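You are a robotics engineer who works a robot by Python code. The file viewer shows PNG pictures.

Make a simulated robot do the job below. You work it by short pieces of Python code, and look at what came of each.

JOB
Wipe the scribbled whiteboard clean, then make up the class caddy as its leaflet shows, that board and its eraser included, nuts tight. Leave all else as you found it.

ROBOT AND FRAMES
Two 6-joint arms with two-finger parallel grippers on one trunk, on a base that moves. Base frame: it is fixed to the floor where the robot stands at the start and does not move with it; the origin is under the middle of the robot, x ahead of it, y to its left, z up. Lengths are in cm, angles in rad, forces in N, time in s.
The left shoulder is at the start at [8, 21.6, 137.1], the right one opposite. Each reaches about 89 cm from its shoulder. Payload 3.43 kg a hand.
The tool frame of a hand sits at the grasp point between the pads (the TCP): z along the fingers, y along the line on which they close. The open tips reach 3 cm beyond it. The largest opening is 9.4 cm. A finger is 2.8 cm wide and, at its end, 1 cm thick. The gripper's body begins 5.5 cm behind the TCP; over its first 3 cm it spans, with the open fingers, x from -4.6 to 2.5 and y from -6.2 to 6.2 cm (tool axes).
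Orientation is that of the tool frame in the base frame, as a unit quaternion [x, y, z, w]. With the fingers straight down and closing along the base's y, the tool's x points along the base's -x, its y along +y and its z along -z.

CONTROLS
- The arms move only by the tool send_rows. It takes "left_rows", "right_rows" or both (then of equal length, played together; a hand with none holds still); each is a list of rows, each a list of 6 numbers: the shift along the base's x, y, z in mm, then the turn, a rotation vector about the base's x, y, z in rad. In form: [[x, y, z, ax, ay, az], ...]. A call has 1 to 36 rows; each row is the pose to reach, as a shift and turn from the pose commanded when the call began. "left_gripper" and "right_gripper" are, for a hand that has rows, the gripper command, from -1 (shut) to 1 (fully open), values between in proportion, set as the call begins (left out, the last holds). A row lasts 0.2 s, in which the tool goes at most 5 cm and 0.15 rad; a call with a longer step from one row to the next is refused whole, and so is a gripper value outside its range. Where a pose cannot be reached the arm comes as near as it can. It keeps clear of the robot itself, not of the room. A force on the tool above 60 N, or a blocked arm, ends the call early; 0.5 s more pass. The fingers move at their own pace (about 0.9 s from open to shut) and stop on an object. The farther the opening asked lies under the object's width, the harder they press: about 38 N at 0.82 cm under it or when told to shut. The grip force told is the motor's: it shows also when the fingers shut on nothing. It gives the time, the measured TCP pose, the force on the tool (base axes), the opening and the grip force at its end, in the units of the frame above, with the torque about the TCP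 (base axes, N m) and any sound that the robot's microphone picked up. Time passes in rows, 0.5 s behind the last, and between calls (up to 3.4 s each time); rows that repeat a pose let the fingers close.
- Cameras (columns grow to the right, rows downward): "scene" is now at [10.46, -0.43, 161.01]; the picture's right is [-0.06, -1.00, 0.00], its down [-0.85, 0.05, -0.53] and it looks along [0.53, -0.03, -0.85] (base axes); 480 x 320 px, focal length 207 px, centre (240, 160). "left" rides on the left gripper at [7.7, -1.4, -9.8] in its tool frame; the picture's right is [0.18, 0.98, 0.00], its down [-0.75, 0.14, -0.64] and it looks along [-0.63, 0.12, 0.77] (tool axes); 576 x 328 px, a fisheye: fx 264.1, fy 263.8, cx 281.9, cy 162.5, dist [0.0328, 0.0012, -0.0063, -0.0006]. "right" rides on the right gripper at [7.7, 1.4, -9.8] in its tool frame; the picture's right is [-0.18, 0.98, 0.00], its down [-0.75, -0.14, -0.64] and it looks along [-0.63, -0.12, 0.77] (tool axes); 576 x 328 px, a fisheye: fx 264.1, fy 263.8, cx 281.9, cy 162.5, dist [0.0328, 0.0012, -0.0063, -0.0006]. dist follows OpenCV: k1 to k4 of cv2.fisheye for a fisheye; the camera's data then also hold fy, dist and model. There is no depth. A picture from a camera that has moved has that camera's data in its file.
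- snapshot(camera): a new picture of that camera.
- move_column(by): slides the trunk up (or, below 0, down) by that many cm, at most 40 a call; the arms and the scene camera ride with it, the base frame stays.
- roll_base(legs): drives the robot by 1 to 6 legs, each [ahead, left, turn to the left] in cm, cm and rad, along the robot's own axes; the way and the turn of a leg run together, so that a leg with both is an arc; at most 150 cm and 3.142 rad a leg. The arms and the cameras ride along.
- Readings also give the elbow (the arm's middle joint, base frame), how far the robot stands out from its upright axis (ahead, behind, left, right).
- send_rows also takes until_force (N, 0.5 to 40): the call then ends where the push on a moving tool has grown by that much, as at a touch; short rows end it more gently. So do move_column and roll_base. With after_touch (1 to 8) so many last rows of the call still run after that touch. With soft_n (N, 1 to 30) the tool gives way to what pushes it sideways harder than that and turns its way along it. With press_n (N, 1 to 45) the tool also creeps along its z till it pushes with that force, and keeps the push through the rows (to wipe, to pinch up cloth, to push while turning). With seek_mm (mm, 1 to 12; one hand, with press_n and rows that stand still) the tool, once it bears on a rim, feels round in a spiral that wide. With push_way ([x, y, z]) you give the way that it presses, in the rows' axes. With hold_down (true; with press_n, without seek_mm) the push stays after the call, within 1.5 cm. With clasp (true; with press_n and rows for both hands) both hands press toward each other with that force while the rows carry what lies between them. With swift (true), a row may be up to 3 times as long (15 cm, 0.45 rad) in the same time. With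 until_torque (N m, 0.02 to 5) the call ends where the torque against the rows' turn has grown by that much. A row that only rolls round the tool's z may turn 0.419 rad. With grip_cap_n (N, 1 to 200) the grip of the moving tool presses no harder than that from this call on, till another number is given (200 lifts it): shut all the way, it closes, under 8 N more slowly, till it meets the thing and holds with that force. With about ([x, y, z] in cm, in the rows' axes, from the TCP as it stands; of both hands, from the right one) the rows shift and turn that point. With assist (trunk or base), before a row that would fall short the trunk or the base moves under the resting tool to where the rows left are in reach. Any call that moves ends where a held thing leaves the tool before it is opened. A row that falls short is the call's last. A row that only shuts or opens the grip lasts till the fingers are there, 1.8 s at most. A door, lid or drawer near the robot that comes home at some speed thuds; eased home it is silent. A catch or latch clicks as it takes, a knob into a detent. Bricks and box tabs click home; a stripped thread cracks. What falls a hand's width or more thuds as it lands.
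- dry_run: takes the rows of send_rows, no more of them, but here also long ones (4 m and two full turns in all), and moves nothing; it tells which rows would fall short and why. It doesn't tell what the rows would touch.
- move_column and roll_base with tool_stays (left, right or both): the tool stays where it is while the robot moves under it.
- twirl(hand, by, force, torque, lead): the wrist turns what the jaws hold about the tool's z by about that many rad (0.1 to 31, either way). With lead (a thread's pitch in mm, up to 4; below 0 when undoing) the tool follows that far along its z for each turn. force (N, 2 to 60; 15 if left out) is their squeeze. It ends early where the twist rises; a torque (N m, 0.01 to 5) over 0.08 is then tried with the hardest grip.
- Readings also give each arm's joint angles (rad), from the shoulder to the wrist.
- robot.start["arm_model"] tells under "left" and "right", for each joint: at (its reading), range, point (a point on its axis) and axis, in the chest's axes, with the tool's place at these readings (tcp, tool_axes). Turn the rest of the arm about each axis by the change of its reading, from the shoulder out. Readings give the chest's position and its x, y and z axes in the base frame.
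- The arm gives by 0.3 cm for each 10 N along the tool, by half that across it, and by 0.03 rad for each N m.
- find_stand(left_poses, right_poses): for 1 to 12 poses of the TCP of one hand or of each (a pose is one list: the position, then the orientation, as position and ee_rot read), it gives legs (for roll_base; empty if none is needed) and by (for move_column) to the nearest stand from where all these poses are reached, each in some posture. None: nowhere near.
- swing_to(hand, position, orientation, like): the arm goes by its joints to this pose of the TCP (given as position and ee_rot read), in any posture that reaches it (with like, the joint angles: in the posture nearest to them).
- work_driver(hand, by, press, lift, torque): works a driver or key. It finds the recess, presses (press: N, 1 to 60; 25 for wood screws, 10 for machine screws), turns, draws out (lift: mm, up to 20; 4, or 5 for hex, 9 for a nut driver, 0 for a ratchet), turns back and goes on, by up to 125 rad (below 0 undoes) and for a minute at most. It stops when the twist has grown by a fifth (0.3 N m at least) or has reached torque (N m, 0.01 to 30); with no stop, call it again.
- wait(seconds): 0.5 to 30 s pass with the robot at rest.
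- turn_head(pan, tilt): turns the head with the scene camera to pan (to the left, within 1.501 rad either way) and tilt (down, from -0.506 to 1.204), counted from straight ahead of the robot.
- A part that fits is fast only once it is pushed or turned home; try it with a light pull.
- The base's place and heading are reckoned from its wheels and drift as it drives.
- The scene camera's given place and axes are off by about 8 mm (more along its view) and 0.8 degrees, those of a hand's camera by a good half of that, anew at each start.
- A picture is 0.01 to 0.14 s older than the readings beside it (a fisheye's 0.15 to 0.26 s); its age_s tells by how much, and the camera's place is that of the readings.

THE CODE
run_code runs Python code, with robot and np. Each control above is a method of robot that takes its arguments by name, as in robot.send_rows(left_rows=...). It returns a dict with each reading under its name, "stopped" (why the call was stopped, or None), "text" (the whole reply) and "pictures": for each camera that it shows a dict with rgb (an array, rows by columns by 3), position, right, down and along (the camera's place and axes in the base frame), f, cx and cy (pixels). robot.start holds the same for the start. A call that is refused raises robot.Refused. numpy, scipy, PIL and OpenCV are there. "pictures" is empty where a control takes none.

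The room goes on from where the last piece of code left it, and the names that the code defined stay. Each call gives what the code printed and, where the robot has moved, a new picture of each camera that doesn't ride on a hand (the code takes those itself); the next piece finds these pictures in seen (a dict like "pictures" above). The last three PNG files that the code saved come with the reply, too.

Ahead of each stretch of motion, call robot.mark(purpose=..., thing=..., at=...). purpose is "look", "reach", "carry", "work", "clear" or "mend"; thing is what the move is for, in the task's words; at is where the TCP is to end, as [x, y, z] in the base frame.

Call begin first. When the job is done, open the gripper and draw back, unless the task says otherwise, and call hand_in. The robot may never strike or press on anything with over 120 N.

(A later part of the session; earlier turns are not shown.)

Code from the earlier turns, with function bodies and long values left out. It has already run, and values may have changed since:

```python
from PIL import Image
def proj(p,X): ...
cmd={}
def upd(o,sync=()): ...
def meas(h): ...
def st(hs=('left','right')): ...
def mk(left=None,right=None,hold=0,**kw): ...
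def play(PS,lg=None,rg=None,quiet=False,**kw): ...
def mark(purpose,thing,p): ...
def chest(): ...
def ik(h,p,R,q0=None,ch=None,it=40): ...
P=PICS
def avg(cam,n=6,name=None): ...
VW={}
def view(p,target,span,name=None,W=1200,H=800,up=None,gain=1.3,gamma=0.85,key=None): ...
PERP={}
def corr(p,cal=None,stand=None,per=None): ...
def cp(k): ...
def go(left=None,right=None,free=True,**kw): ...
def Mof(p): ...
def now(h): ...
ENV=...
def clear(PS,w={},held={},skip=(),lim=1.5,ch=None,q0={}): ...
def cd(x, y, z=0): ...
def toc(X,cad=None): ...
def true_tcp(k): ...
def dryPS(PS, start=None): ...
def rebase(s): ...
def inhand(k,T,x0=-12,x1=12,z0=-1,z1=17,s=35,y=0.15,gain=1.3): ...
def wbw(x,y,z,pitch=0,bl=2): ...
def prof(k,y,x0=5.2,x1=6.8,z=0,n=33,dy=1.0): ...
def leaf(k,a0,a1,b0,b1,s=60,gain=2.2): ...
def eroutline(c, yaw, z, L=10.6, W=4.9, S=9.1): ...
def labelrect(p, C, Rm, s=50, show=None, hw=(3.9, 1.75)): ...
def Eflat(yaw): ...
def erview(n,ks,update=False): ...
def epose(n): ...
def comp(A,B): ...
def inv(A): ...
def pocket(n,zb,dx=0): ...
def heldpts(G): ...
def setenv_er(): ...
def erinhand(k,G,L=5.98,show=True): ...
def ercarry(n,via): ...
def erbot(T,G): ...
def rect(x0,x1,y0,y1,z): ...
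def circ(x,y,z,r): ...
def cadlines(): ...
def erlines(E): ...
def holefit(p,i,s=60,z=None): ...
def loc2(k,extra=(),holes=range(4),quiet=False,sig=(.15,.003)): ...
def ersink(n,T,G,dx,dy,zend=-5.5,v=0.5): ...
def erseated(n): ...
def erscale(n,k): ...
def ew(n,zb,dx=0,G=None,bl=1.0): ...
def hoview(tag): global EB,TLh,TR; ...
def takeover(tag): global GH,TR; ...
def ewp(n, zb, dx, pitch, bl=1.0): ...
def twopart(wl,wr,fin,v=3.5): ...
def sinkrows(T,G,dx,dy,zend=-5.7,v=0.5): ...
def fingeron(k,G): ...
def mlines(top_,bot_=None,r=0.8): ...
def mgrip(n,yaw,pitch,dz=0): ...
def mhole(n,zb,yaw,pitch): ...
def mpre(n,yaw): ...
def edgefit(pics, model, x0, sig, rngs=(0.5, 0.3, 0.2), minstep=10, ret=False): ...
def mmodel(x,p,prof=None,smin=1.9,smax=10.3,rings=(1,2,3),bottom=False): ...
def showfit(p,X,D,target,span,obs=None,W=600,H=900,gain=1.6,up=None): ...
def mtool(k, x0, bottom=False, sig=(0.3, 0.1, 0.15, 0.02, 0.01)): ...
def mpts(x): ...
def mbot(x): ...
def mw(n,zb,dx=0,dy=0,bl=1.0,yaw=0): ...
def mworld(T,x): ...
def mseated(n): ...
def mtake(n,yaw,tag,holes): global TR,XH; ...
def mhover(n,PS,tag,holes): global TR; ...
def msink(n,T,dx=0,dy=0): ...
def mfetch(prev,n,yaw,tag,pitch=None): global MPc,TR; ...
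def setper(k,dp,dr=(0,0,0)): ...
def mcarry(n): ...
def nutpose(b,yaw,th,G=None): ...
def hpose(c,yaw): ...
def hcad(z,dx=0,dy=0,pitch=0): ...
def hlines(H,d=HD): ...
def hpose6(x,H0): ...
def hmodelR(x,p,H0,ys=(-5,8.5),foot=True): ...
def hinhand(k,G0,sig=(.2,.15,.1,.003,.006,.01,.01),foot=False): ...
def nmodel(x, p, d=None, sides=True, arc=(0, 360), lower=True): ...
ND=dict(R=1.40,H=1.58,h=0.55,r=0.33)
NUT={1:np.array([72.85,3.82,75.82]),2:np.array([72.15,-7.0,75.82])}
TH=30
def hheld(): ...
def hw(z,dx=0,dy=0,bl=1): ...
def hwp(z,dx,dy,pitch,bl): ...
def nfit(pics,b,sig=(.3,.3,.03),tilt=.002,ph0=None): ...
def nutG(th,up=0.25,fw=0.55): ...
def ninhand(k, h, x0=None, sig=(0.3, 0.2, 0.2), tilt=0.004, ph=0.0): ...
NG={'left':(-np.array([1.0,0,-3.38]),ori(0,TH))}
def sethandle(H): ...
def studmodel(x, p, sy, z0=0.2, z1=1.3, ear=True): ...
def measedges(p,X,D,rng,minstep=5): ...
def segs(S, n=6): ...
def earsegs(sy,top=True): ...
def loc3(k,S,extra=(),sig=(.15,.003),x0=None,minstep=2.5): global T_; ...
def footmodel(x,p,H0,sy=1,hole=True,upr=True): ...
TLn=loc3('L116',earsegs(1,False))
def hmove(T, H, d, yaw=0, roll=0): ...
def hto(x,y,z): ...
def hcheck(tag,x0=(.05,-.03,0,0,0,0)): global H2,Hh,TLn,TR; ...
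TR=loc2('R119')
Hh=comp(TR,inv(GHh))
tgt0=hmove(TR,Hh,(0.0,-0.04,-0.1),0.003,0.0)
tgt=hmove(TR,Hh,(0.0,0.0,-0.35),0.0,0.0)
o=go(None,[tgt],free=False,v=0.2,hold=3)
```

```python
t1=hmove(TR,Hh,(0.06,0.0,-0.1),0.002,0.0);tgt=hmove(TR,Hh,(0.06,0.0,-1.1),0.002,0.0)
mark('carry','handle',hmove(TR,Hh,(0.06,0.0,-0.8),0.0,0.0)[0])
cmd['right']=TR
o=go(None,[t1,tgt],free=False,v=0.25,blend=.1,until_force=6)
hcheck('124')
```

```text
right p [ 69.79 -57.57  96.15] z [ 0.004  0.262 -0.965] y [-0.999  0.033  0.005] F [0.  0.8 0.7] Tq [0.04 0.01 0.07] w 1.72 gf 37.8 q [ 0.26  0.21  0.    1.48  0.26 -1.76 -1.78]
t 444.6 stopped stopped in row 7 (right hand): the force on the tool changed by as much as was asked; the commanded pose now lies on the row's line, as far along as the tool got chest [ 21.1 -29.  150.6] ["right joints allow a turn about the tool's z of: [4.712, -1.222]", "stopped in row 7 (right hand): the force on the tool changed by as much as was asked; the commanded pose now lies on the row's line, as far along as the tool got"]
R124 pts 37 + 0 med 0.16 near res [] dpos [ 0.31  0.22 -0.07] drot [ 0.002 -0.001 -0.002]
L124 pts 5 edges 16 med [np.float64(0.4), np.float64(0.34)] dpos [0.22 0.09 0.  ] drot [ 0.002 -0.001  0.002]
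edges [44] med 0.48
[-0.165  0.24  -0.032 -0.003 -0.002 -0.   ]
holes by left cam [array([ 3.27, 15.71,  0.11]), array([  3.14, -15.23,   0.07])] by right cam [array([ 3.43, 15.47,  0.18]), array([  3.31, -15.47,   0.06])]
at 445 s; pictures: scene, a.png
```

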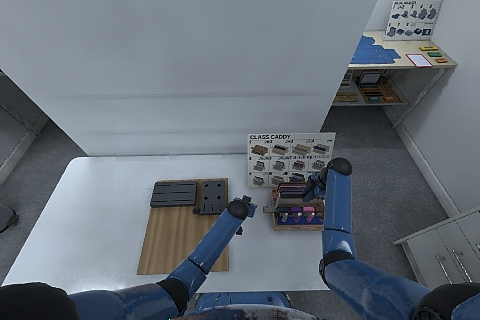

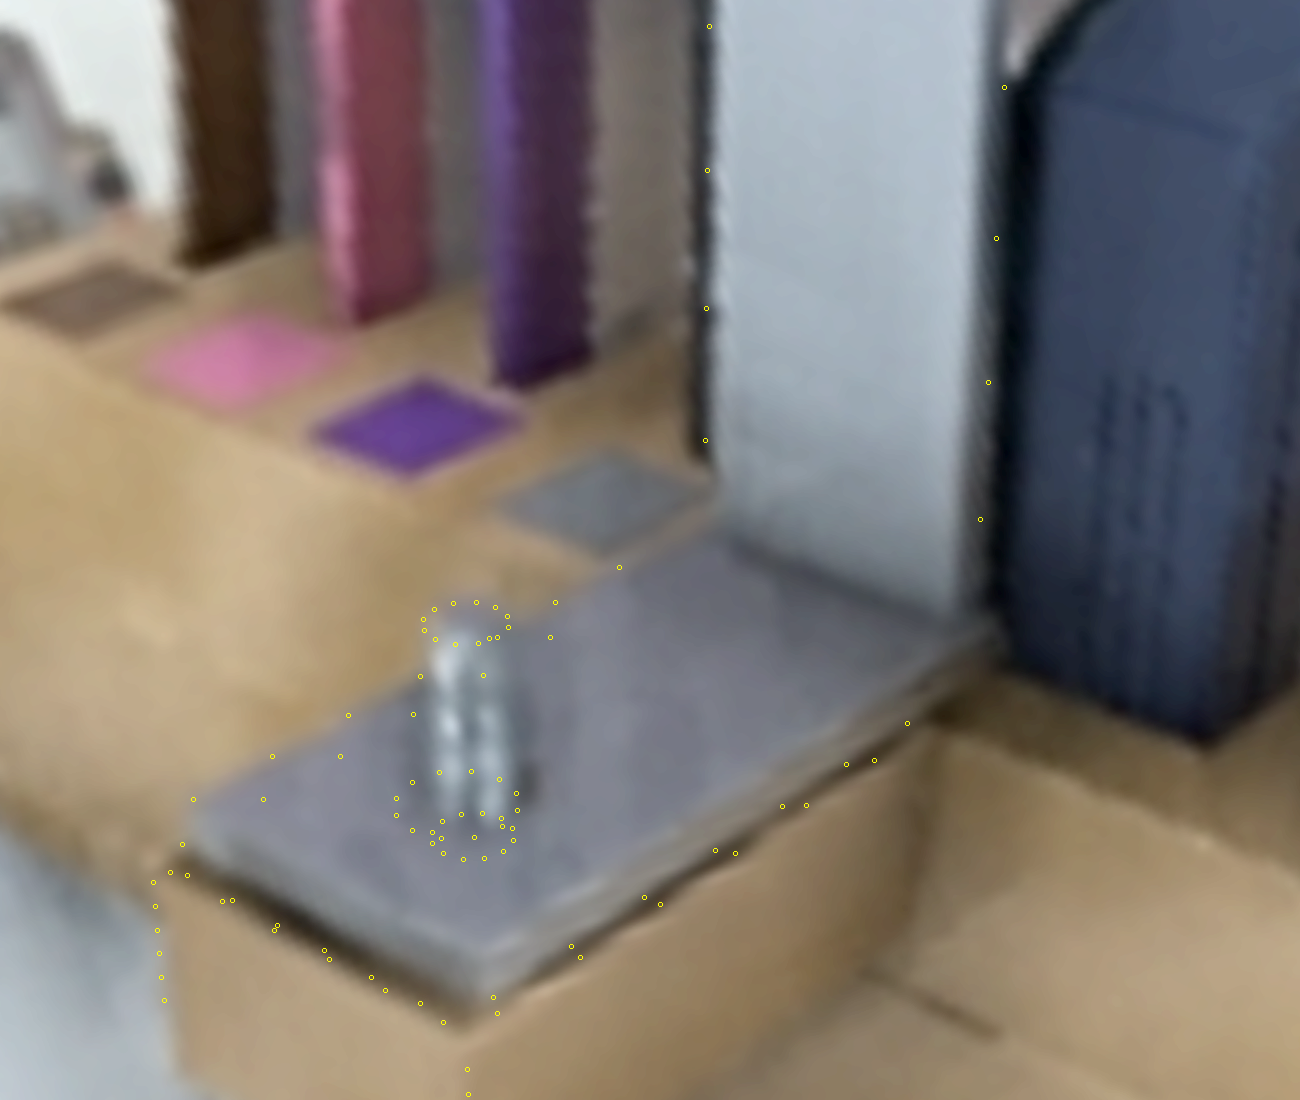

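```python
sethandle(hcad(0))
print(NUT,NG['left'])
print([ (j['range']) for j in robot.start['arm_model']['left']['joints']] if 'joints' in robot.start['arm_model']['left'] else robot.start['arm_model']['left'])
```

```text
{1: array([72.85,  3.82, 75.82]), 2: array([72.15, -7.  , 75.82])} (array([-1.  , -0.  ,  3.38]), Rotation.from_matrix(array([[-0.866,  0.   ,  0.5  ],
                            [ 0.   ,  1.   ,  0.   ],
                            [-0.5  ,  0.   , -0.866]])))
{'at': [-0.16022, 0.03718, 0.0, 1.93801, 0.0, -1.97519, 0.16005], 'range': [[-1.8675, 1.8675], [-1.15192, 2.16421], [0.0, 0.0], [0.03491, 2.56563], [-2.86234, 2.86234], [-2.00713, 2.00713], [-3.00197, 3.00197]], 'point': [[7.97, 21.57, 10.21], [7.97, 21.57, 0.02], [8.37, 21.5, -10.84], [12.96, 20.76, -36.06], [23.62, 19.04, -35.46], [43.22, 15.87, -26.96], [43.22, 15.87, -33.96]], 'axis': [[-0.0002, 0.0, 1.0], [-0.1595, -0.9872, 0.0], [0.0, 0.0, 0.0], [-0.1595, -0.9872, 0.0], [-0.9075, 0.1466, -0.3937], [-0.1595, -0.9872, -0.0001], [-0.0003, 0.0, 1.0]], 'slides': [False, False, False, False, False, False, False], 'tcp': [43.22, 15.87, -47.46], 'tool_axes': [[-1.0, 0.0002, -0.0003], [0.0002, 1.0, 0.0], [0.0003, 0.0, -1.0]]}
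at 445 s; pictures: none, as the robot has not moved
```

```python
SL=cd(3.38,15.45,0);SR=cd(3.35,-15.5,0)
ch0=chest();print(ch0)
def chz(z):
    c=chest();p=np.array(c[0],float).copy();p[2]=z;return (p,)+tuple(c[1:])
for z in (150.6,146,142,138,134):
    q=None;row=[]
    for yaw in range(-15,-166,-15):
        q,e,m,j=ik('left',*nutpose(SL+[0,0,.8],yaw,TH,NG['left']),q,chz(z));row.append(f"{yaw}:{e:.1f}/{m:.2f}/{j}")
    qr,e,m,j=ik('right',*now('right'),None,chz(z))
    print(z,' '.join(row),'| right',qr.round(2),round(e,2),round(m,2))
q=None
for yaw in range(-15,-166,-15):
    q,e,m,j=ik('left',*nutpose(SL+[0,0,.8],yaw,TH,NG['left']),q,chz(140));print(yaw,q.round(2))
```

```text
(array([ 21.069, -29.002, 150.58 ]), array([[ 1.   ,  0.028,  0.   ],
       [-0.028,  1.   , -0.   ],
       [-0.   ,  0.   ,  1.   ]]))
150.6 -15:0.0/0.89/3 -30:0.0/0.95/3 -45:0.0/0.95/3 -60:0.0/0.91/3 -75:0.0/0.81/3 -90:0.0/0.63/3 -105:0.2/0.24/3 -120:3.1/0.24/3 -135:5.1/0.24/3 -150:6.9/0.24/3 -165:8.5/0.24/3 | right [ 0.26  0.21  0.    1.48  0.26 -1.76 -1.79] 0.0 0.25
146 -15:0.0/1.03/5 -30:0.0/1.09/5 -45:0.0/1.10/5 -60:0.0/1.05/5 -75:0.0/0.97/5 -90:0.0/0.87/5 -105:0.0/0.76/3 -120:0.0/0.45/3 -135:1.7/0.45/3 -150:3.7/0.45/3 -165:5.5/0.44/5 | right [ 0.26  0.22  0.    1.61  0.27 -1.89 -1.75] 0.0 0.11
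142 -15:0.0/0.90/5 -30:0.0/0.95/5 -45:0.0/0.96/5 -60:0.0/0.92/5 -75:0.0/0.84/5 -90:0.0/0.74/5 -105:0.0/0.65/5 -120:0.0/0.59/5 -135:0.0/0.48/3 -150:1.5/0.47/5 -165:3.3/0.38/5 | right [ 0.26  0.24  0.    1.71  0.28 -2.01 -1.72] 0.0 -0.0
138 -15:0.0/0.77/5 -30:0.0/0.83/5 -45:0.0/0.83/5 -60:0.0/0.79/5 -75:0.0/0.72/5 -90:0.0/0.62/5 -105:0.0/0.53/5 -120:0.0/0.45/5 -135:0.0/0.40/5 -150:0.0/0.43/5 -165:1.4/0.33/5 | right [ 0.26  0.28  0.    1.79  0.3  -2.12 -1.68] 0.0 -0.11
134 -15:0.0/0.66/5 -30:0.0/0.71/5 -45:0.0/0.71/5 -60:0.0/0.67/5 -75:0.0/0.60/5 -90:0.0/0.51/5 -105:0.0/0.42/5 -120:0.0/0.33/5 -135:0.0/0.27/5 -150:0.0/0.24/5 -165:0.0/0.29/5 | right [ 0.26  0.32  0.    1.86  0.32 -2.23 -1.64] 0.0 -0.22
-15 [-0.77  0.22  0.    1.4  -0.28 -1.17  0.59]
-30 [-0.71  0.18  0.    1.44 -0.12 -1.12  0.24]
-45 [-0.64  0.18  0.    1.45  0.07 -1.11 -0.13]
-60 [-0.57  0.2   0.    1.42  0.24 -1.15 -0.49]
-75 [-0.52  0.25  0.    1.35  0.38 -1.23 -0.82]
-90 [-0.48  0.33  0.    1.25  0.47 -1.33 -1.12]
-105 [-0.46  0.42  0.    1.11  0.52 -1.42 -1.4 ]
-120 [-0.45  0.53  0.    0.93  0.52 -1.49 -1.67]
-135 [-0.46  0.66  0.    0.68  0.5  -1.52 -1.94]
-150 [-0.48  0.95  0.    0.12  0.45 -1.37 -2.27]
-165 [-0.51  0.97  0.    0.12  0.36 -1.47 -2.45]
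at 445 s; pictures: none, as the robot has not moved
```

```python
x,im=ninhand('L124','left',np.r_[-NG['left'][0],0,0,0],tilt=.03);im.save('a.png');print(ND)
x2,im=ninhand('L123','left',np.r_[-NG['left'][0],0,0,0],tilt=.03)
ENV.pop('earL_',None)
for yaw in (10,0,-10,-20):
    print(yaw,end=' ');clear({'left':[nutpose(SL+[0,0,.65],yaw,TH,NG['left'])]},w={'left':3.5},skip=('earL','HfL'),lim=2)
print(TLn[0],now('left')[0],(TLn[1]*now('left')[1].inv()).as_rotvec())
```

```text
edges [62] med 0.28
nut in hand [ 1.187  0.076 -3.519  0.028  0.024  0.124] [0.101 0.017 0.05  0.009 0.01  0.008] plan [ 0.88 -0.   -3.52]
{'R': 1.4, 'H': 1.58, 'h': 0.55, 'r': 0.33}
edges [62] med 0.41
nut in hand [ 1.056  0.053 -3.454  0.02   0.027  0.125] [0.121 0.025 0.059 0.012 0.011 0.009] plan [ 0.88 -0.   -3.52]
10 1 rows; near: {('left', 'fing', 'caddy'): (0.83, 0), ('left', 'fing', 'geraser'): (0.55, 0), ('left', 'fing', 'cstrip'): (1.48, 0), ('left', 'fing', 'HupL'): (0.38, 0), ('left', 'body', 'cmgrey'): (0.15, 0), ('left', 'body', 'HupL'): (-0.01, 0), ('left', 'body', 'Hbar'): (1.18, 0), ('left', 'hump', 'HupL'): (1.52, 0), ('left', 'hump', 'Hbar'): (1.8, 0)} | IK trouble: [] | q end {'left': [-0.85, 0.47, 0.0, 0.67, -0.57, -0.94, 1.35]}
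0 1 rows; near: {('left', 'fing', 'caddy'): (0.86, 0), ('left', 'fing', 'geraser'): (1.07, 0), ('left', 'fing', 'cstrip'): (1.58, 0), ('left', 'fing', 'HupL'): (0.66, 0), ('left', 'body', 'cmgrey'): (1.2, 0), ('left', 'body', 'HupL'): (0.27, 0), ('left', 'body', 'Hbar'): (1.9, 0), ('left', 'hump', 'HupL'): (1.81, 0)} | IK trouble: [] | q end {'left': [-0.82, 0.39, 0.0, 0.8, -0.51, -0.89, 1.12]}
-10 1 rows; near: {('left', 'fing', 'caddy'): (0.93, 0), ('left', 'fing', 'geraser'): (1.22, 0), ('left', 'fing', 'cstrip'): (1.62, 0), ('left', 'fing', 'HupL'): (0.67, 0), ('left', 'body', 'HupL'): (0.99, 0), ('left', 'hump', 'HupL'): (1.83, 0)} | IK trouble: [] | q end {'left': [-0.79, 0.33, 0.0, 0.88, -0.42, -0.83, 0.87]}
-20 1 rows; near: {('left', 'fing', 'caddy'): (1.08, 0), ('left', 'fing', 'geraser'): (1.21, 0), ('left', 'fing', 'cstrip'): (1.6, 0), ('left', 'fing', 'HupL'): (0.75, 0), ('left', 'body', 'HupL'): (1.73, 0), ('left', 'hump', 'HupL'): (1.88, 0)} | IK trouble: [] | q end {'left': [-0.75, 0.29, 0.0, 0.94, -0.3, -0.78, 0.6]}
[ 69.414 -32.251  88.489] [ 69.189 -32.369  88.487] [ 0.002 -0.001  0.001]
at 445 s; pictures: a.png
```

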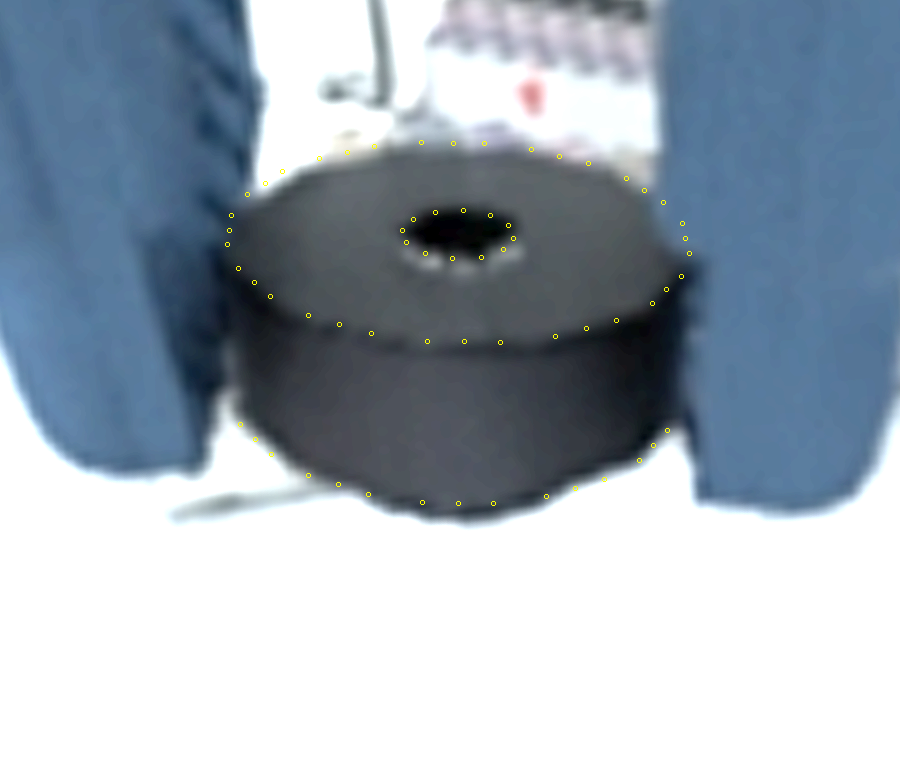

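```python
NG['left']=(np.array([-1.05,-0.03,3.43]),NG['left'][1])
cmd['left']=TLn;cmd['right']=TR
Y0=-12
wl=[nutpose(SL+[0,1.0,2.7],Y0,TH,NG['left']),nutpose(SL+[0,0,2.3],Y0,TH,NG['left'])]
wr=[hmove(TR,Hh,(0.0,0.0,-0.1),0.0,-0.003)]
PS=mk(wl,wr,v=2.0,blend=1.5)
clear(PS,skip=('Hbar',),lim=1.5);ok=dryPS(PS)
if ok:
    mark('carry','nut 1',wl[-1][0]);o=play(PS)
    avg('left',10,'L125');PERP['L125']=PERP['L124'].copy()
    Image.fromarray(P['L125']['rgb']).resize((1728,984),Image.BICUBIC).save('b.png')
    showfit(cp('L125'),np.r_[segs(earsegs(1))[0],circ(3.38,15.45,.33,.29)[::2],circ(3.38,15.45,1.55,.29)[::2]],None,cd(3.38,15.45,1.5),7,W=1200,H=1200,gain=2.2,up=np.array([0,0,1.])).save('a.png')
```

```text
7 rows; near: {('left', 'fing', 'earL'): (0.71, 6), ('left', 'body', 'HupL'): (1.19, 6), ('left', 'fing', 'HupL'): (1.06, 6)} | IK trouble: [] | q end {'left': [-0.79, 0.29, 0.0, 1.0, -0.38, -0.89, 0.78], 'right': [0.25, 0.22, 0.0, 1.47, 0.26, -1.75, -1.78]}
dry: every row is in reach
left p [ 69.12 -41.66  86.93] z [ 0.49  -0.102 -0.865] y [0.208 0.978 0.002] F [-0.3  0.   0.6] Tq [ 0.03 -0.02 -0.03] w 2.69 gf 38.3 q [-0.8   0.28  0.    1.02 -0.38 -0.89  0.79]
right p [ 69.79 -57.53  96.15] z [ 0.004  0.26  -0.966] y [-0.999  0.034  0.005] F [-0.2 -1.3  3.7] Tq [-0.05 -0.03  0.  ] w 1.72 gf 37.9 q [ 0.26  0.21  0.    1.48  0.26 -1.76 -1.78]
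t 446.4 stopped None chest [ 21.  -29.  150.6] ["left joints allow a turn about the tool's z of: [3.665, -2.094]", "right joints allow a turn about the tool's z of: [4.712, -1.222]"]
at 446 s; pictures: scene, b.png, a.png
```

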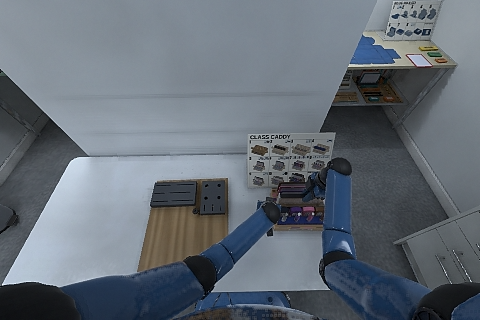

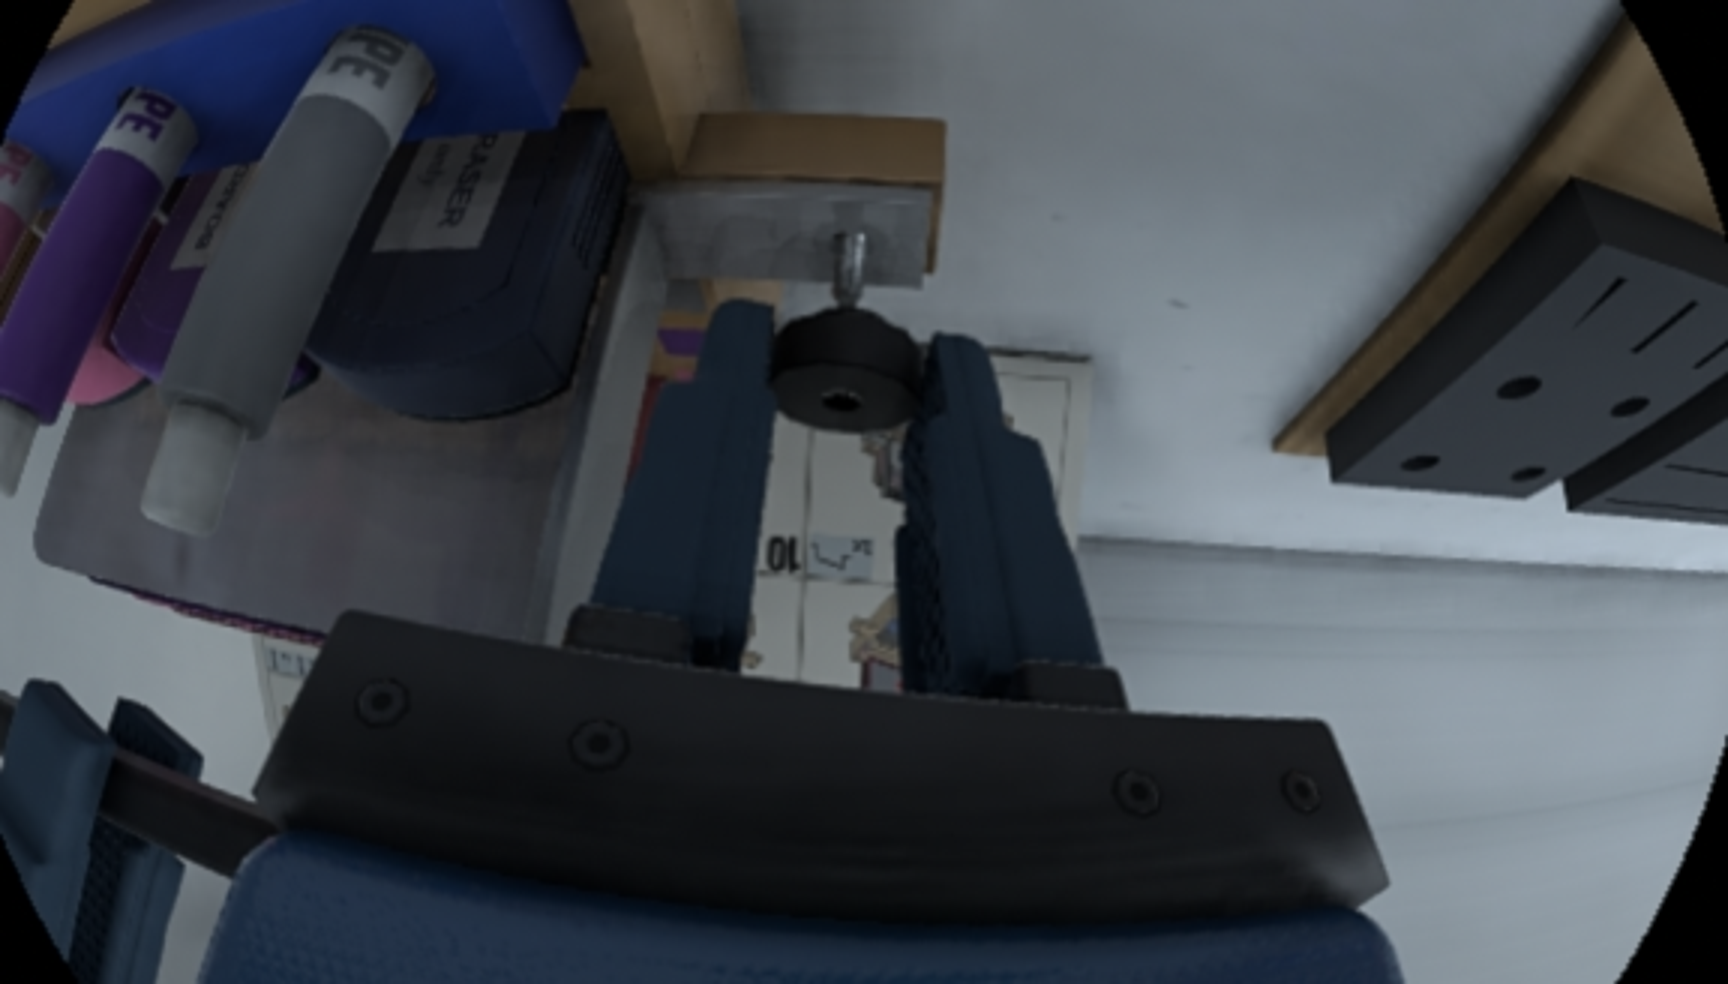

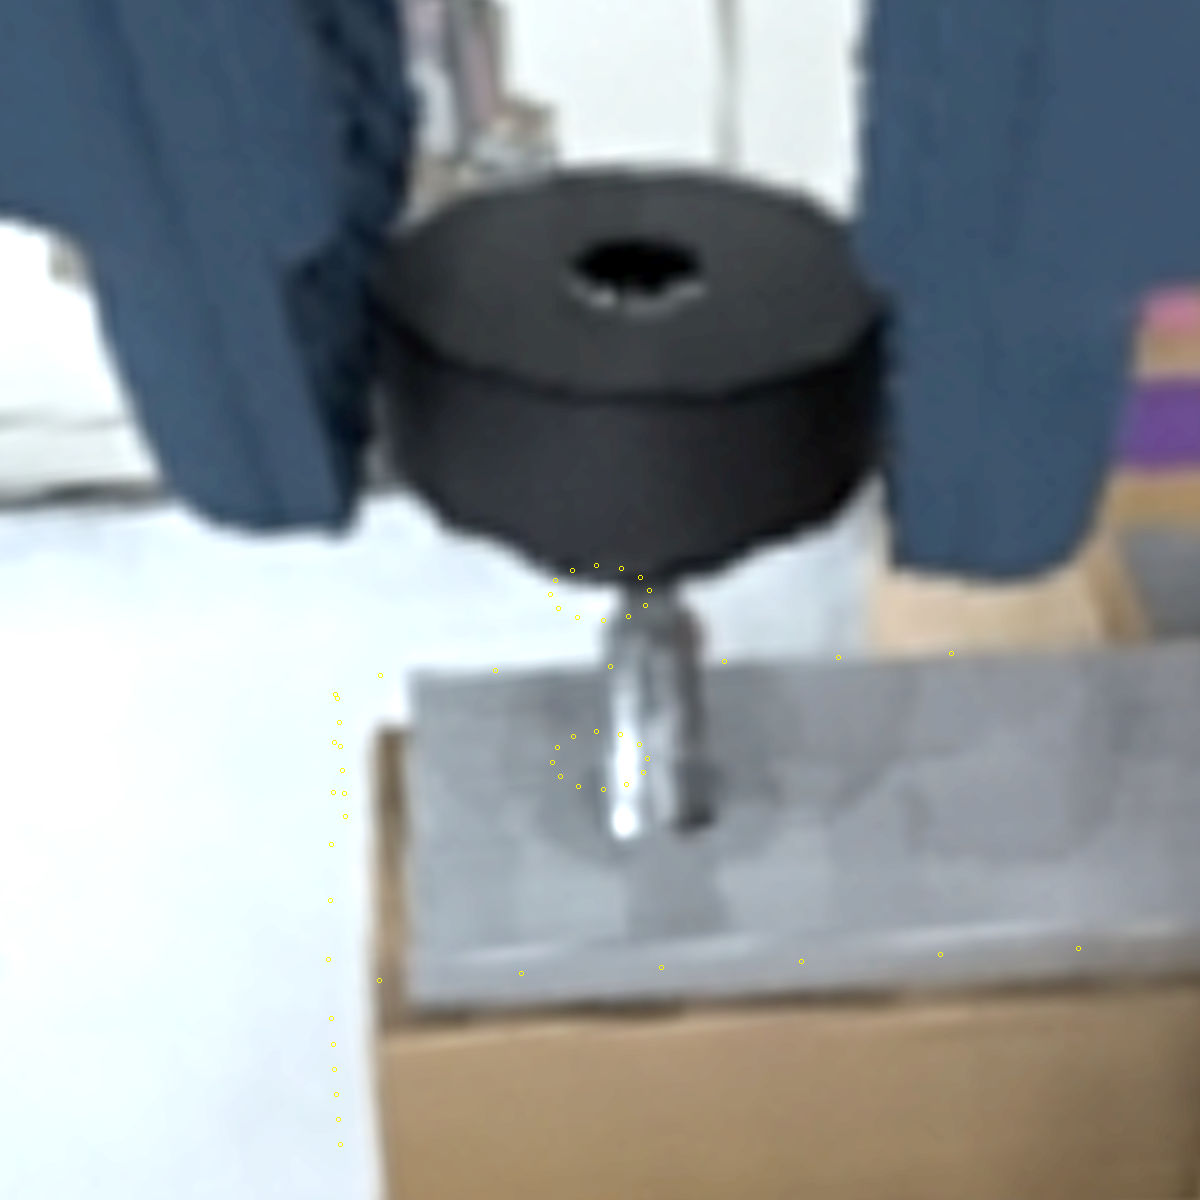

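```python
print('planned',wl[-1][0],'now',now('left')[0],'meas',meas('left')[0])
print([k for k in VW.keys()][-40:])
print([k for k in P.keys()])
```

```text
planned [ 69.587 -41.474  86.98 ] now [ 69.069 -41.772  86.897] meas [ 69.122 -41.661  86.93 ]
['a', 'b', 'c', 'dv', None]
['S2', 'L2', 'R2', 'R3', 'L3', 'S3', 'L4', 'S4', 'L0', 'R0', 'S0', 'S1', 'L5', 'R5', 'S5', 'L6', 'R6', 'L7', 'R7', 'S7', 'TL4', 'TR3', 'R8', 'L8', 'S8', 'L9', 'R9', 'S9', 'L10', 'R10', 'S10', 'L11', 'R11', 'S11', 'L12', 'R12', 'S12', 'R13', 'S13', 'S14', 'R14', 'L14', 'L15', 'R15', 'R16', 'S16', 'L17', 'R17', 'S17', 'L18', 'L19', 'R19', 'S19', 'L20', 'L21', 'L22', 'R22', 'S22', 'L23', 'R23', 'L24', 'R24', 'R25', 'L25', 'Rd3', 'R26', 'R27', 'Rp2', 'Rd2', 'R28', 'R29', 'Rp1', 'Rd1', 'R30', 'R31', 'R32', 'S32', 'L33', 'L34', 'L35', 'R35', 'L36', 'R36', 'R37', 'L38', 'R38', 'S38', 'L39', 'L40', 'R40', 'L41', 'L42', 'R42', 'LhbPi', 'RhbPi', 'LgbPi', 'L43', 'R43', 'L44', 'LhbPu', 'LgbPu', 'L45', 'R45', 'L46', 'S60', 'L60', 'R60', 'Sback', 'S61', 'L61', 'R61', 'R62', 'R63', 'R64', 'R65', 'L65', 'S65', 'R66', 'L66', 'S66', 'R67', 'S67', 'S68', 'L68', 'R68', 'R69', 'R70', 'R71', 'L71', 'R72', 'R73', 'S73', 'R74', 'R75', 'R76', 'L76', 'S76', 'R77', 'R78', 'L78', 'S78', 'R79', 'L79', 'R80', 'L80', 'R81', 'R82', 'L82', 'R83', 'L83', 'R84', 'L84', 'R85', 'L86', 'R87', 'L87', 'R88', 'L88', 'R89', 'L89', 'R90', 'R91', 'L91', 'S91', 'R92', 'R93', 'R94', 'L94', 'R95', 'R96', 'Rg97', 'R98', 'R99', 'R100', 'Rg101', 'R102', 'R103', 'R104', 'Rg105', 'R106', 'R107', 'R108', 'S108', 'R109', 'L109', 'S109', 'R110', 'R111', 'L111', 'R112', 'L112', 'S112', 'L113', 'L114', 'L115', 'L116', 'R116', 'L117', 'R117', 'S117', 'L118', 'R118', 'R119', 'L120', 'R120', 'L121', 'R121', 'L122', 'R122', 'S122', 'L123', 'R123', 'L124',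 'R124', 'L125']
at 446 s; pictures: none, as the robot has not moved
```

```python
v=VW[None]
def v2src(v,px):
    d=v['along']+(px[0]-v['cx'])/v['f']*v['right']+(px[1]-v['cy'])/v['f']*v['down'];return proj(v['src'],v['position']+d*10)[0]
ex=[(cd(1.885,17.09,-.03),v2src(v,(383,1042)),0.5),(cd(4.872,17.09,-.03),v2src(v,(375,728)),0.7)]
T=loc2('L125',extra=ex,holes=(),sig=(.3,.003));print(T[0])
S=earsegs(1,False)
ex_=cd(1,0)-cd(0,0);ey_=cd(0,1)-cd(0,0)
S2=[S[0],S[1],S[2],(cd(3.38,15.45+.29,.5),cd(3.38,15.45+.29,1.3),ey_),(cd(3.38,15.45-.29,.5),cd(3.38,15.45-.29,1.3),ey_)]
T=loc3('L125',S2,extra=ex,sig=(.3,.003));print(T[0])
x,im=ninhand('L125','left',np.r_[-NG['left'][0],0,0,0],tilt=.004,ph=.12)
def nutat(T,G): return T[0]-(T[1]*G[1].inv()).apply(G[0])
print('nut bottom',toc(nutat(T,NG['left'])),toc(nutat(T,(-x[:3],NG['left'][1]))))
b=nutat(T,NG['left']);c=toc(b)[0]
showfit(cp('L125'),np.r_[segs(earsegs(1))[0],circ(3.38,15.45,.33,.29)[::2],circ(3.38,15.45,1.55,.29)[::2],circ(c[0],c[1],c[2]+1.58,.33)[::2],circ(c[0],c[1],c[2],.75)[::2]],None,cd(3.38,15.45,1.5),7,W=1200,H=1200,gain=2.2,up=np.array([0,0,1.])).save('a.png')
```

```text
L125 pts 6 + 2 med 0.29 near res [[0.2, -0.1], [-0.7, 0.2]] dpos [0.58 0.43 0.11] drot [-0.    -0.001  0.002]
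[ 69.652 -41.315  87.022]
L125 pts 8 edges 24 med [np.float64(0.68), np.float64(0.62)] dpos [0.54 0.37 0.09] drot [-0.    -0.001  0.003]
[ 69.616 -41.359  87.007]
edges [64] med 0.37
nut in hand [ 1.384  0.017 -3.62  -0.     0.002  0.134] [0.07  0.012 0.037 0.004 0.004 0.009] plan [ 0.88 -0.   -3.52]
nut bottom [[ 3.422 15.572  2.332]] [[ 3.75  15.5    2.143]]
at 446 s; pictures: a.png
```

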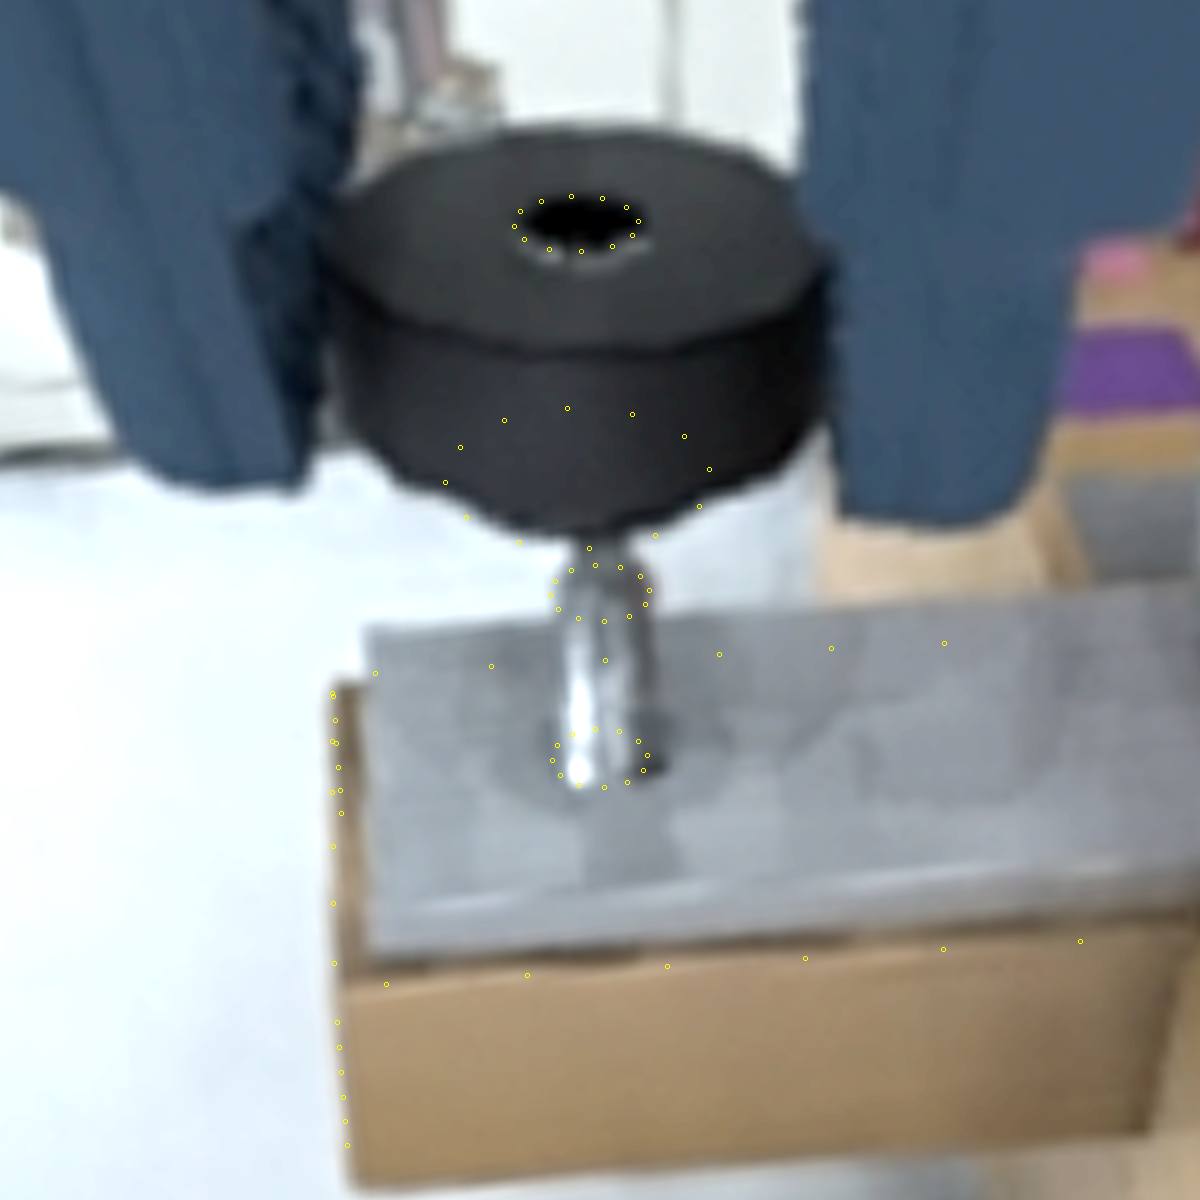

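```python
TLn=T;cmd['left']=TLn
wl=[nutpose(SL+[0,0.0,2.1],Y0,TH,NG['left']),nutpose(SL+[0,0,0.5],Y0,TH,NG['left'])]
mark('carry','nut 1',nutpose(SL+[0,0,1.3],Y0,TH,NG['left'])[0])
o=go(wl,None,free=False,v=0.2,blend=.05,until_force=3)
def lcheck(tag,span=7):
    global TLn
    k='L'+tag;avg('left',8,k);prev=lcheck.k
    setper(k,Mof(corr(P[prev]))@PERP[prev][:3]);TLn=loc3(k,S2,sig=(.3,.003));lcheck.k=k
    c=toc(nutat(TLn,NG['left']))[0];print('nut bottom',c.round(2))
    showfit(cp(k),np.r_[segs(earsegs(1))[0],circ(3.38,15.45,.33,.29)[::2],circ(c[0],c[1],c[2]+1.58,.33)[::2]],None,cd(3.38,15.45,1.5),span,W=1200,H=1200,gain=2.2,up=np.array([0,0,1.])).save('a.png')
lcheck.k='L125';lcheck('126')
```

```text
left p [ 69.12 -41.75  86.46] z [ 0.485 -0.106 -0.868] y [ 0.212  0.977 -0.001] F [-0.4 -0.2  1.2] Tq [-0.02 -0.02  0.  ] w 2.69 gf 38.3 q [-0.79  0.3   0.    0.98 -0.38 -0.88  0.79]
t 448.1 stopped stopped in row 6 (left hand): the force on the tool changed by as much as was asked; the commanded pose now lies on the row's line, as far along as the tool got chest [ 21.  -29.  150.6] ["left joints allow a turn about the tool's z of: [3.665, -2.094]", "stopped in row 6 (left hand): the force on the tool changed by as much as was asked; the commanded pose now lies on the row's line, as far along as the tool got"]
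L126 pts 4 edges 26 med [np.float64(0.27), np.float64(0.69)] dpos [ 0.55  0.22 -0.26] drot [-0.001 -0.003  0.002]
nut bottom [ 3.37 15.31  1.63]
at 448 s; pictures: scene, a.png
```

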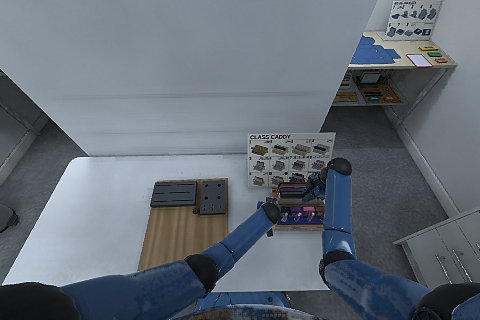

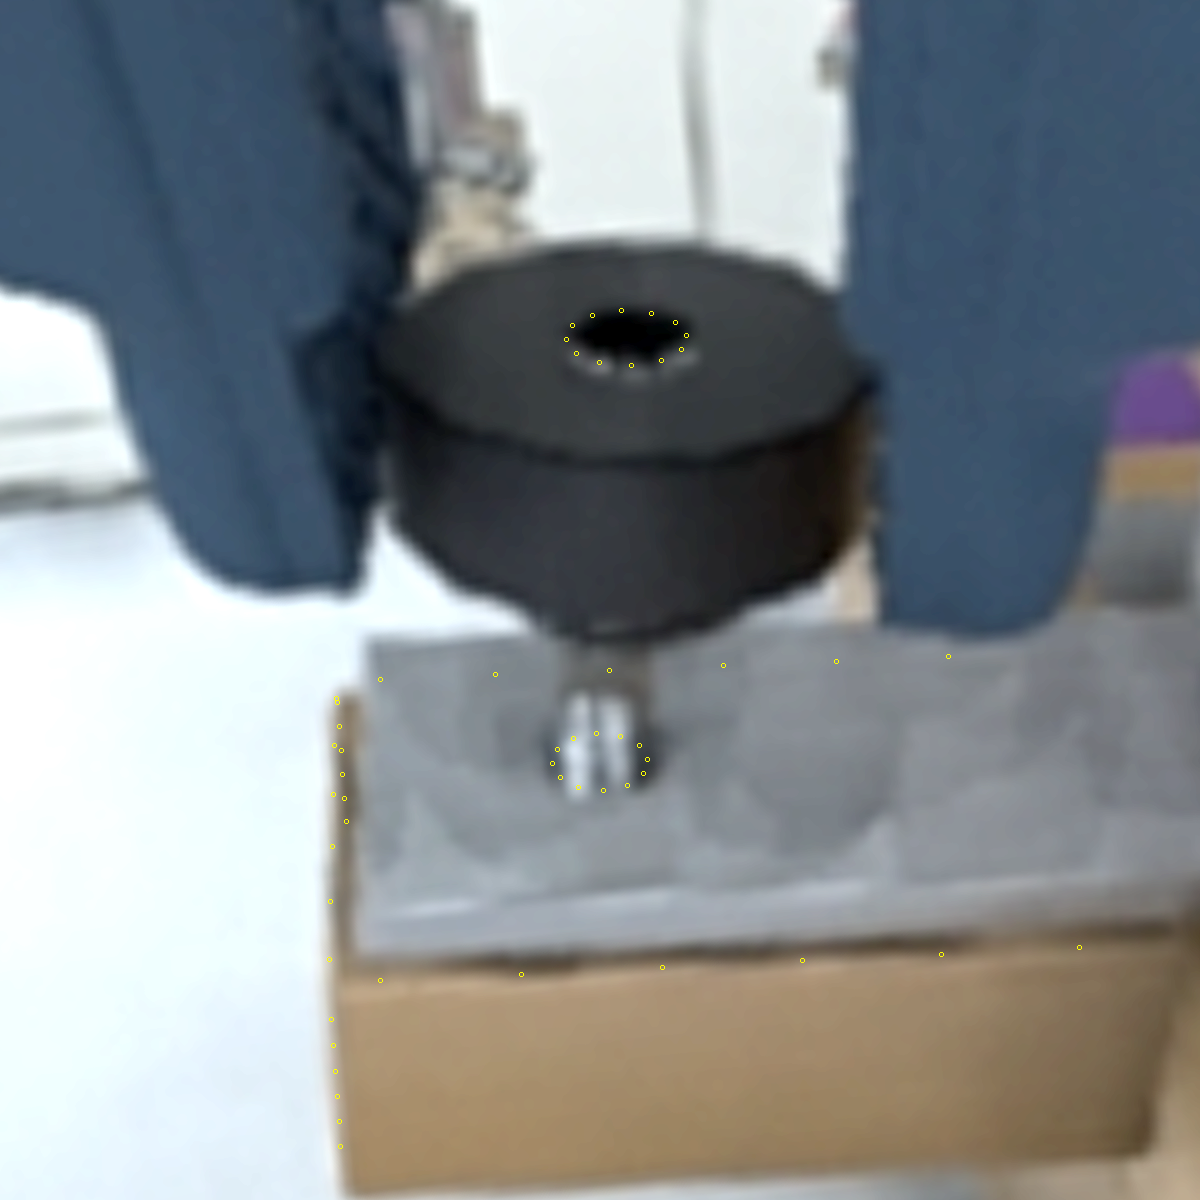

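```python
cmd['left']=TLn
wl=[nutpose(SL+[0,0.0,1.65],Y0,TH,NG['left']),nutpose(SL+[0,0,1.4],Y0,TH,NG['left'])]
mark('carry','nut 1',wl[-1][0])
o=go(wl,None,free=False,v=0.12,blend=.02,hold=3)
print(o['text'][-900:])
lcheck('127')
```

```text
left p [ 69.22 -41.56  86.28] z [ 0.491 -0.112 -0.864] y [ 0.21   0.978 -0.007] F [ 0.5  0.5 -0.2] Tq [ 0.03 -0.    0.  ] w 2.69 gf 37.6 q [-0.79  0.29  0.    0.98 -0.38 -0.86  0.8 ]
t 450.0 stopped None chest [ 21.  -29.  150.6] ['left_mean force: [0.16, 0.15, 0.07]', 'right_mean force: [-0.59, 0.39, 1.02]', "left joints allow a turn about the tool's z of: [3.665, -2.094]"]
_mean force: [0.16, 0.15, 0.07]
left_torque: [0.02, 0.02, 0.0]
left_gripper_width: 2.69
left_grip_force: 37.6
left_joint angles: [-0.791, 0.29, 0.0, 0.983, -0.38, -0.86, 0.799]
left_elbow: [39.95, 16.25, 116.73]
right_position: [89.74, 11.93, 96.1]
right_ee_rot: [0.916, -0.379, -0.123, -0.048]
right_wrist_force: [-0.3, 0.4, 1.0]
right_mean force: [-0.59, 0.39, 1.02]
right_torque: [0.01, -0.05, 0.03]
right_gripper_width: 1.72
right_grip_force: 38.3
right_joint angles: [0.255, 0.208, 0.0, 1.485, 0.26, -1.758, -1.78]
right_elbow: [66.0, -8.32, 115.88]
left joints allow a turn about the tool's z of: [3.665, -2.094]
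trunk travel left (down, up): [-83.6, 0.4]
robot x, y, heading: [35.64, -4.67, 0.794]
stands out: [54.5, 40.8, 33.1, 40.1]
chest position: [35.55, -4.38, 150.58]
chest axes: [[0.7022, 0.7119, -0.0001], [-0.7119, 0.7022, -0.0001], [0.0, 0.0001, 1.0]]
head pan, tilt: [-0.002, 0.951]
L127 pts 6 edges 26 med [np.float64(0.77), np.float64(0.47)] dpos [0.15 0.17 0.05] drot [-0.001 -0.002  0.002]
nut bottom [ 3.12 15.42  1.54]
at 450 s; pictures: scene, a.png
```

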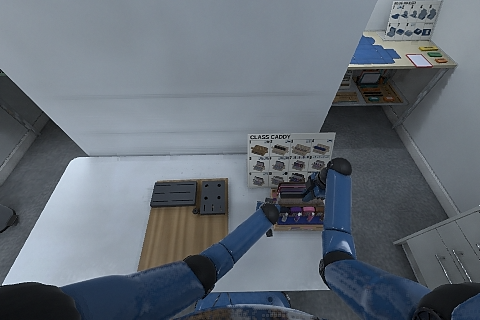

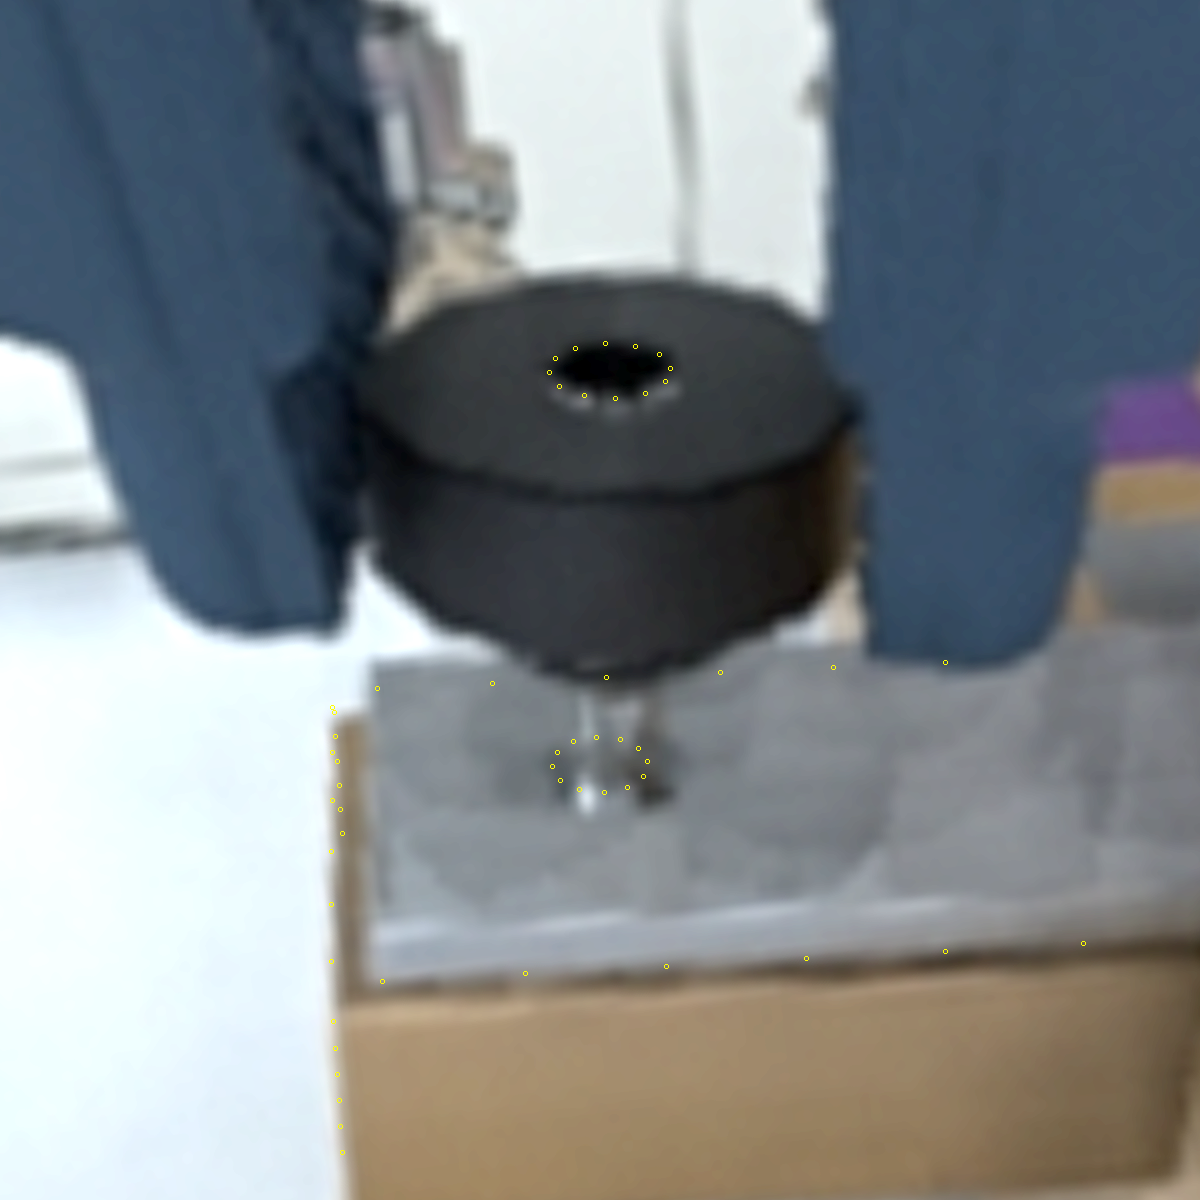

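```python
p,R=cmd['left']
wl=[(p+[0,0,-1.0],R)]
mark('carry','nut 1',p+[0,0,-0.3])
o=go(wl,None,free=False,v=0.15,until_force=4)
avg('left',8,'L128')
def lview(k,span=7,name='a.png'):
    PERP[k]=np.zeros(6);q=cp(k);T=true_tcp(k);b=nutat(T,NG['left']);v=view(q,b,span,W=1200,H=1200,gain=2.2,up=np.array([0,0,1.]),key='lv');Image.fromarray(v['rgb']).save(name);return v
v=lview('L128')
```

```text
left p [ 69.1  -41.52  85.53] z [ 0.491 -0.112 -0.864] y [ 0.21   0.978 -0.007] F [-1.  -0.2  0.2] Tq [-0.01  0.02 -0.03] w 2.69 gf 37.7 q [-0.79  0.3   0.    0.94 -0.39 -0.83  0.82]
t 452.1 stopped stopped in row 8 (left hand): the force on the tool changed by as much as was asked; the commanded pose now lies on the row's line, as far along as the tool got chest [ 21.  -29.  150.6] ["left joints allow a turn about the tool's z of: [3.84, -2.094]", "stopped in row 8 (left hand): the force on the tool changed by as much as was asked; the commanded pose now lies on the row's line, as far along as the tool got"]
at 452 s; pictures: scene, a.png
```

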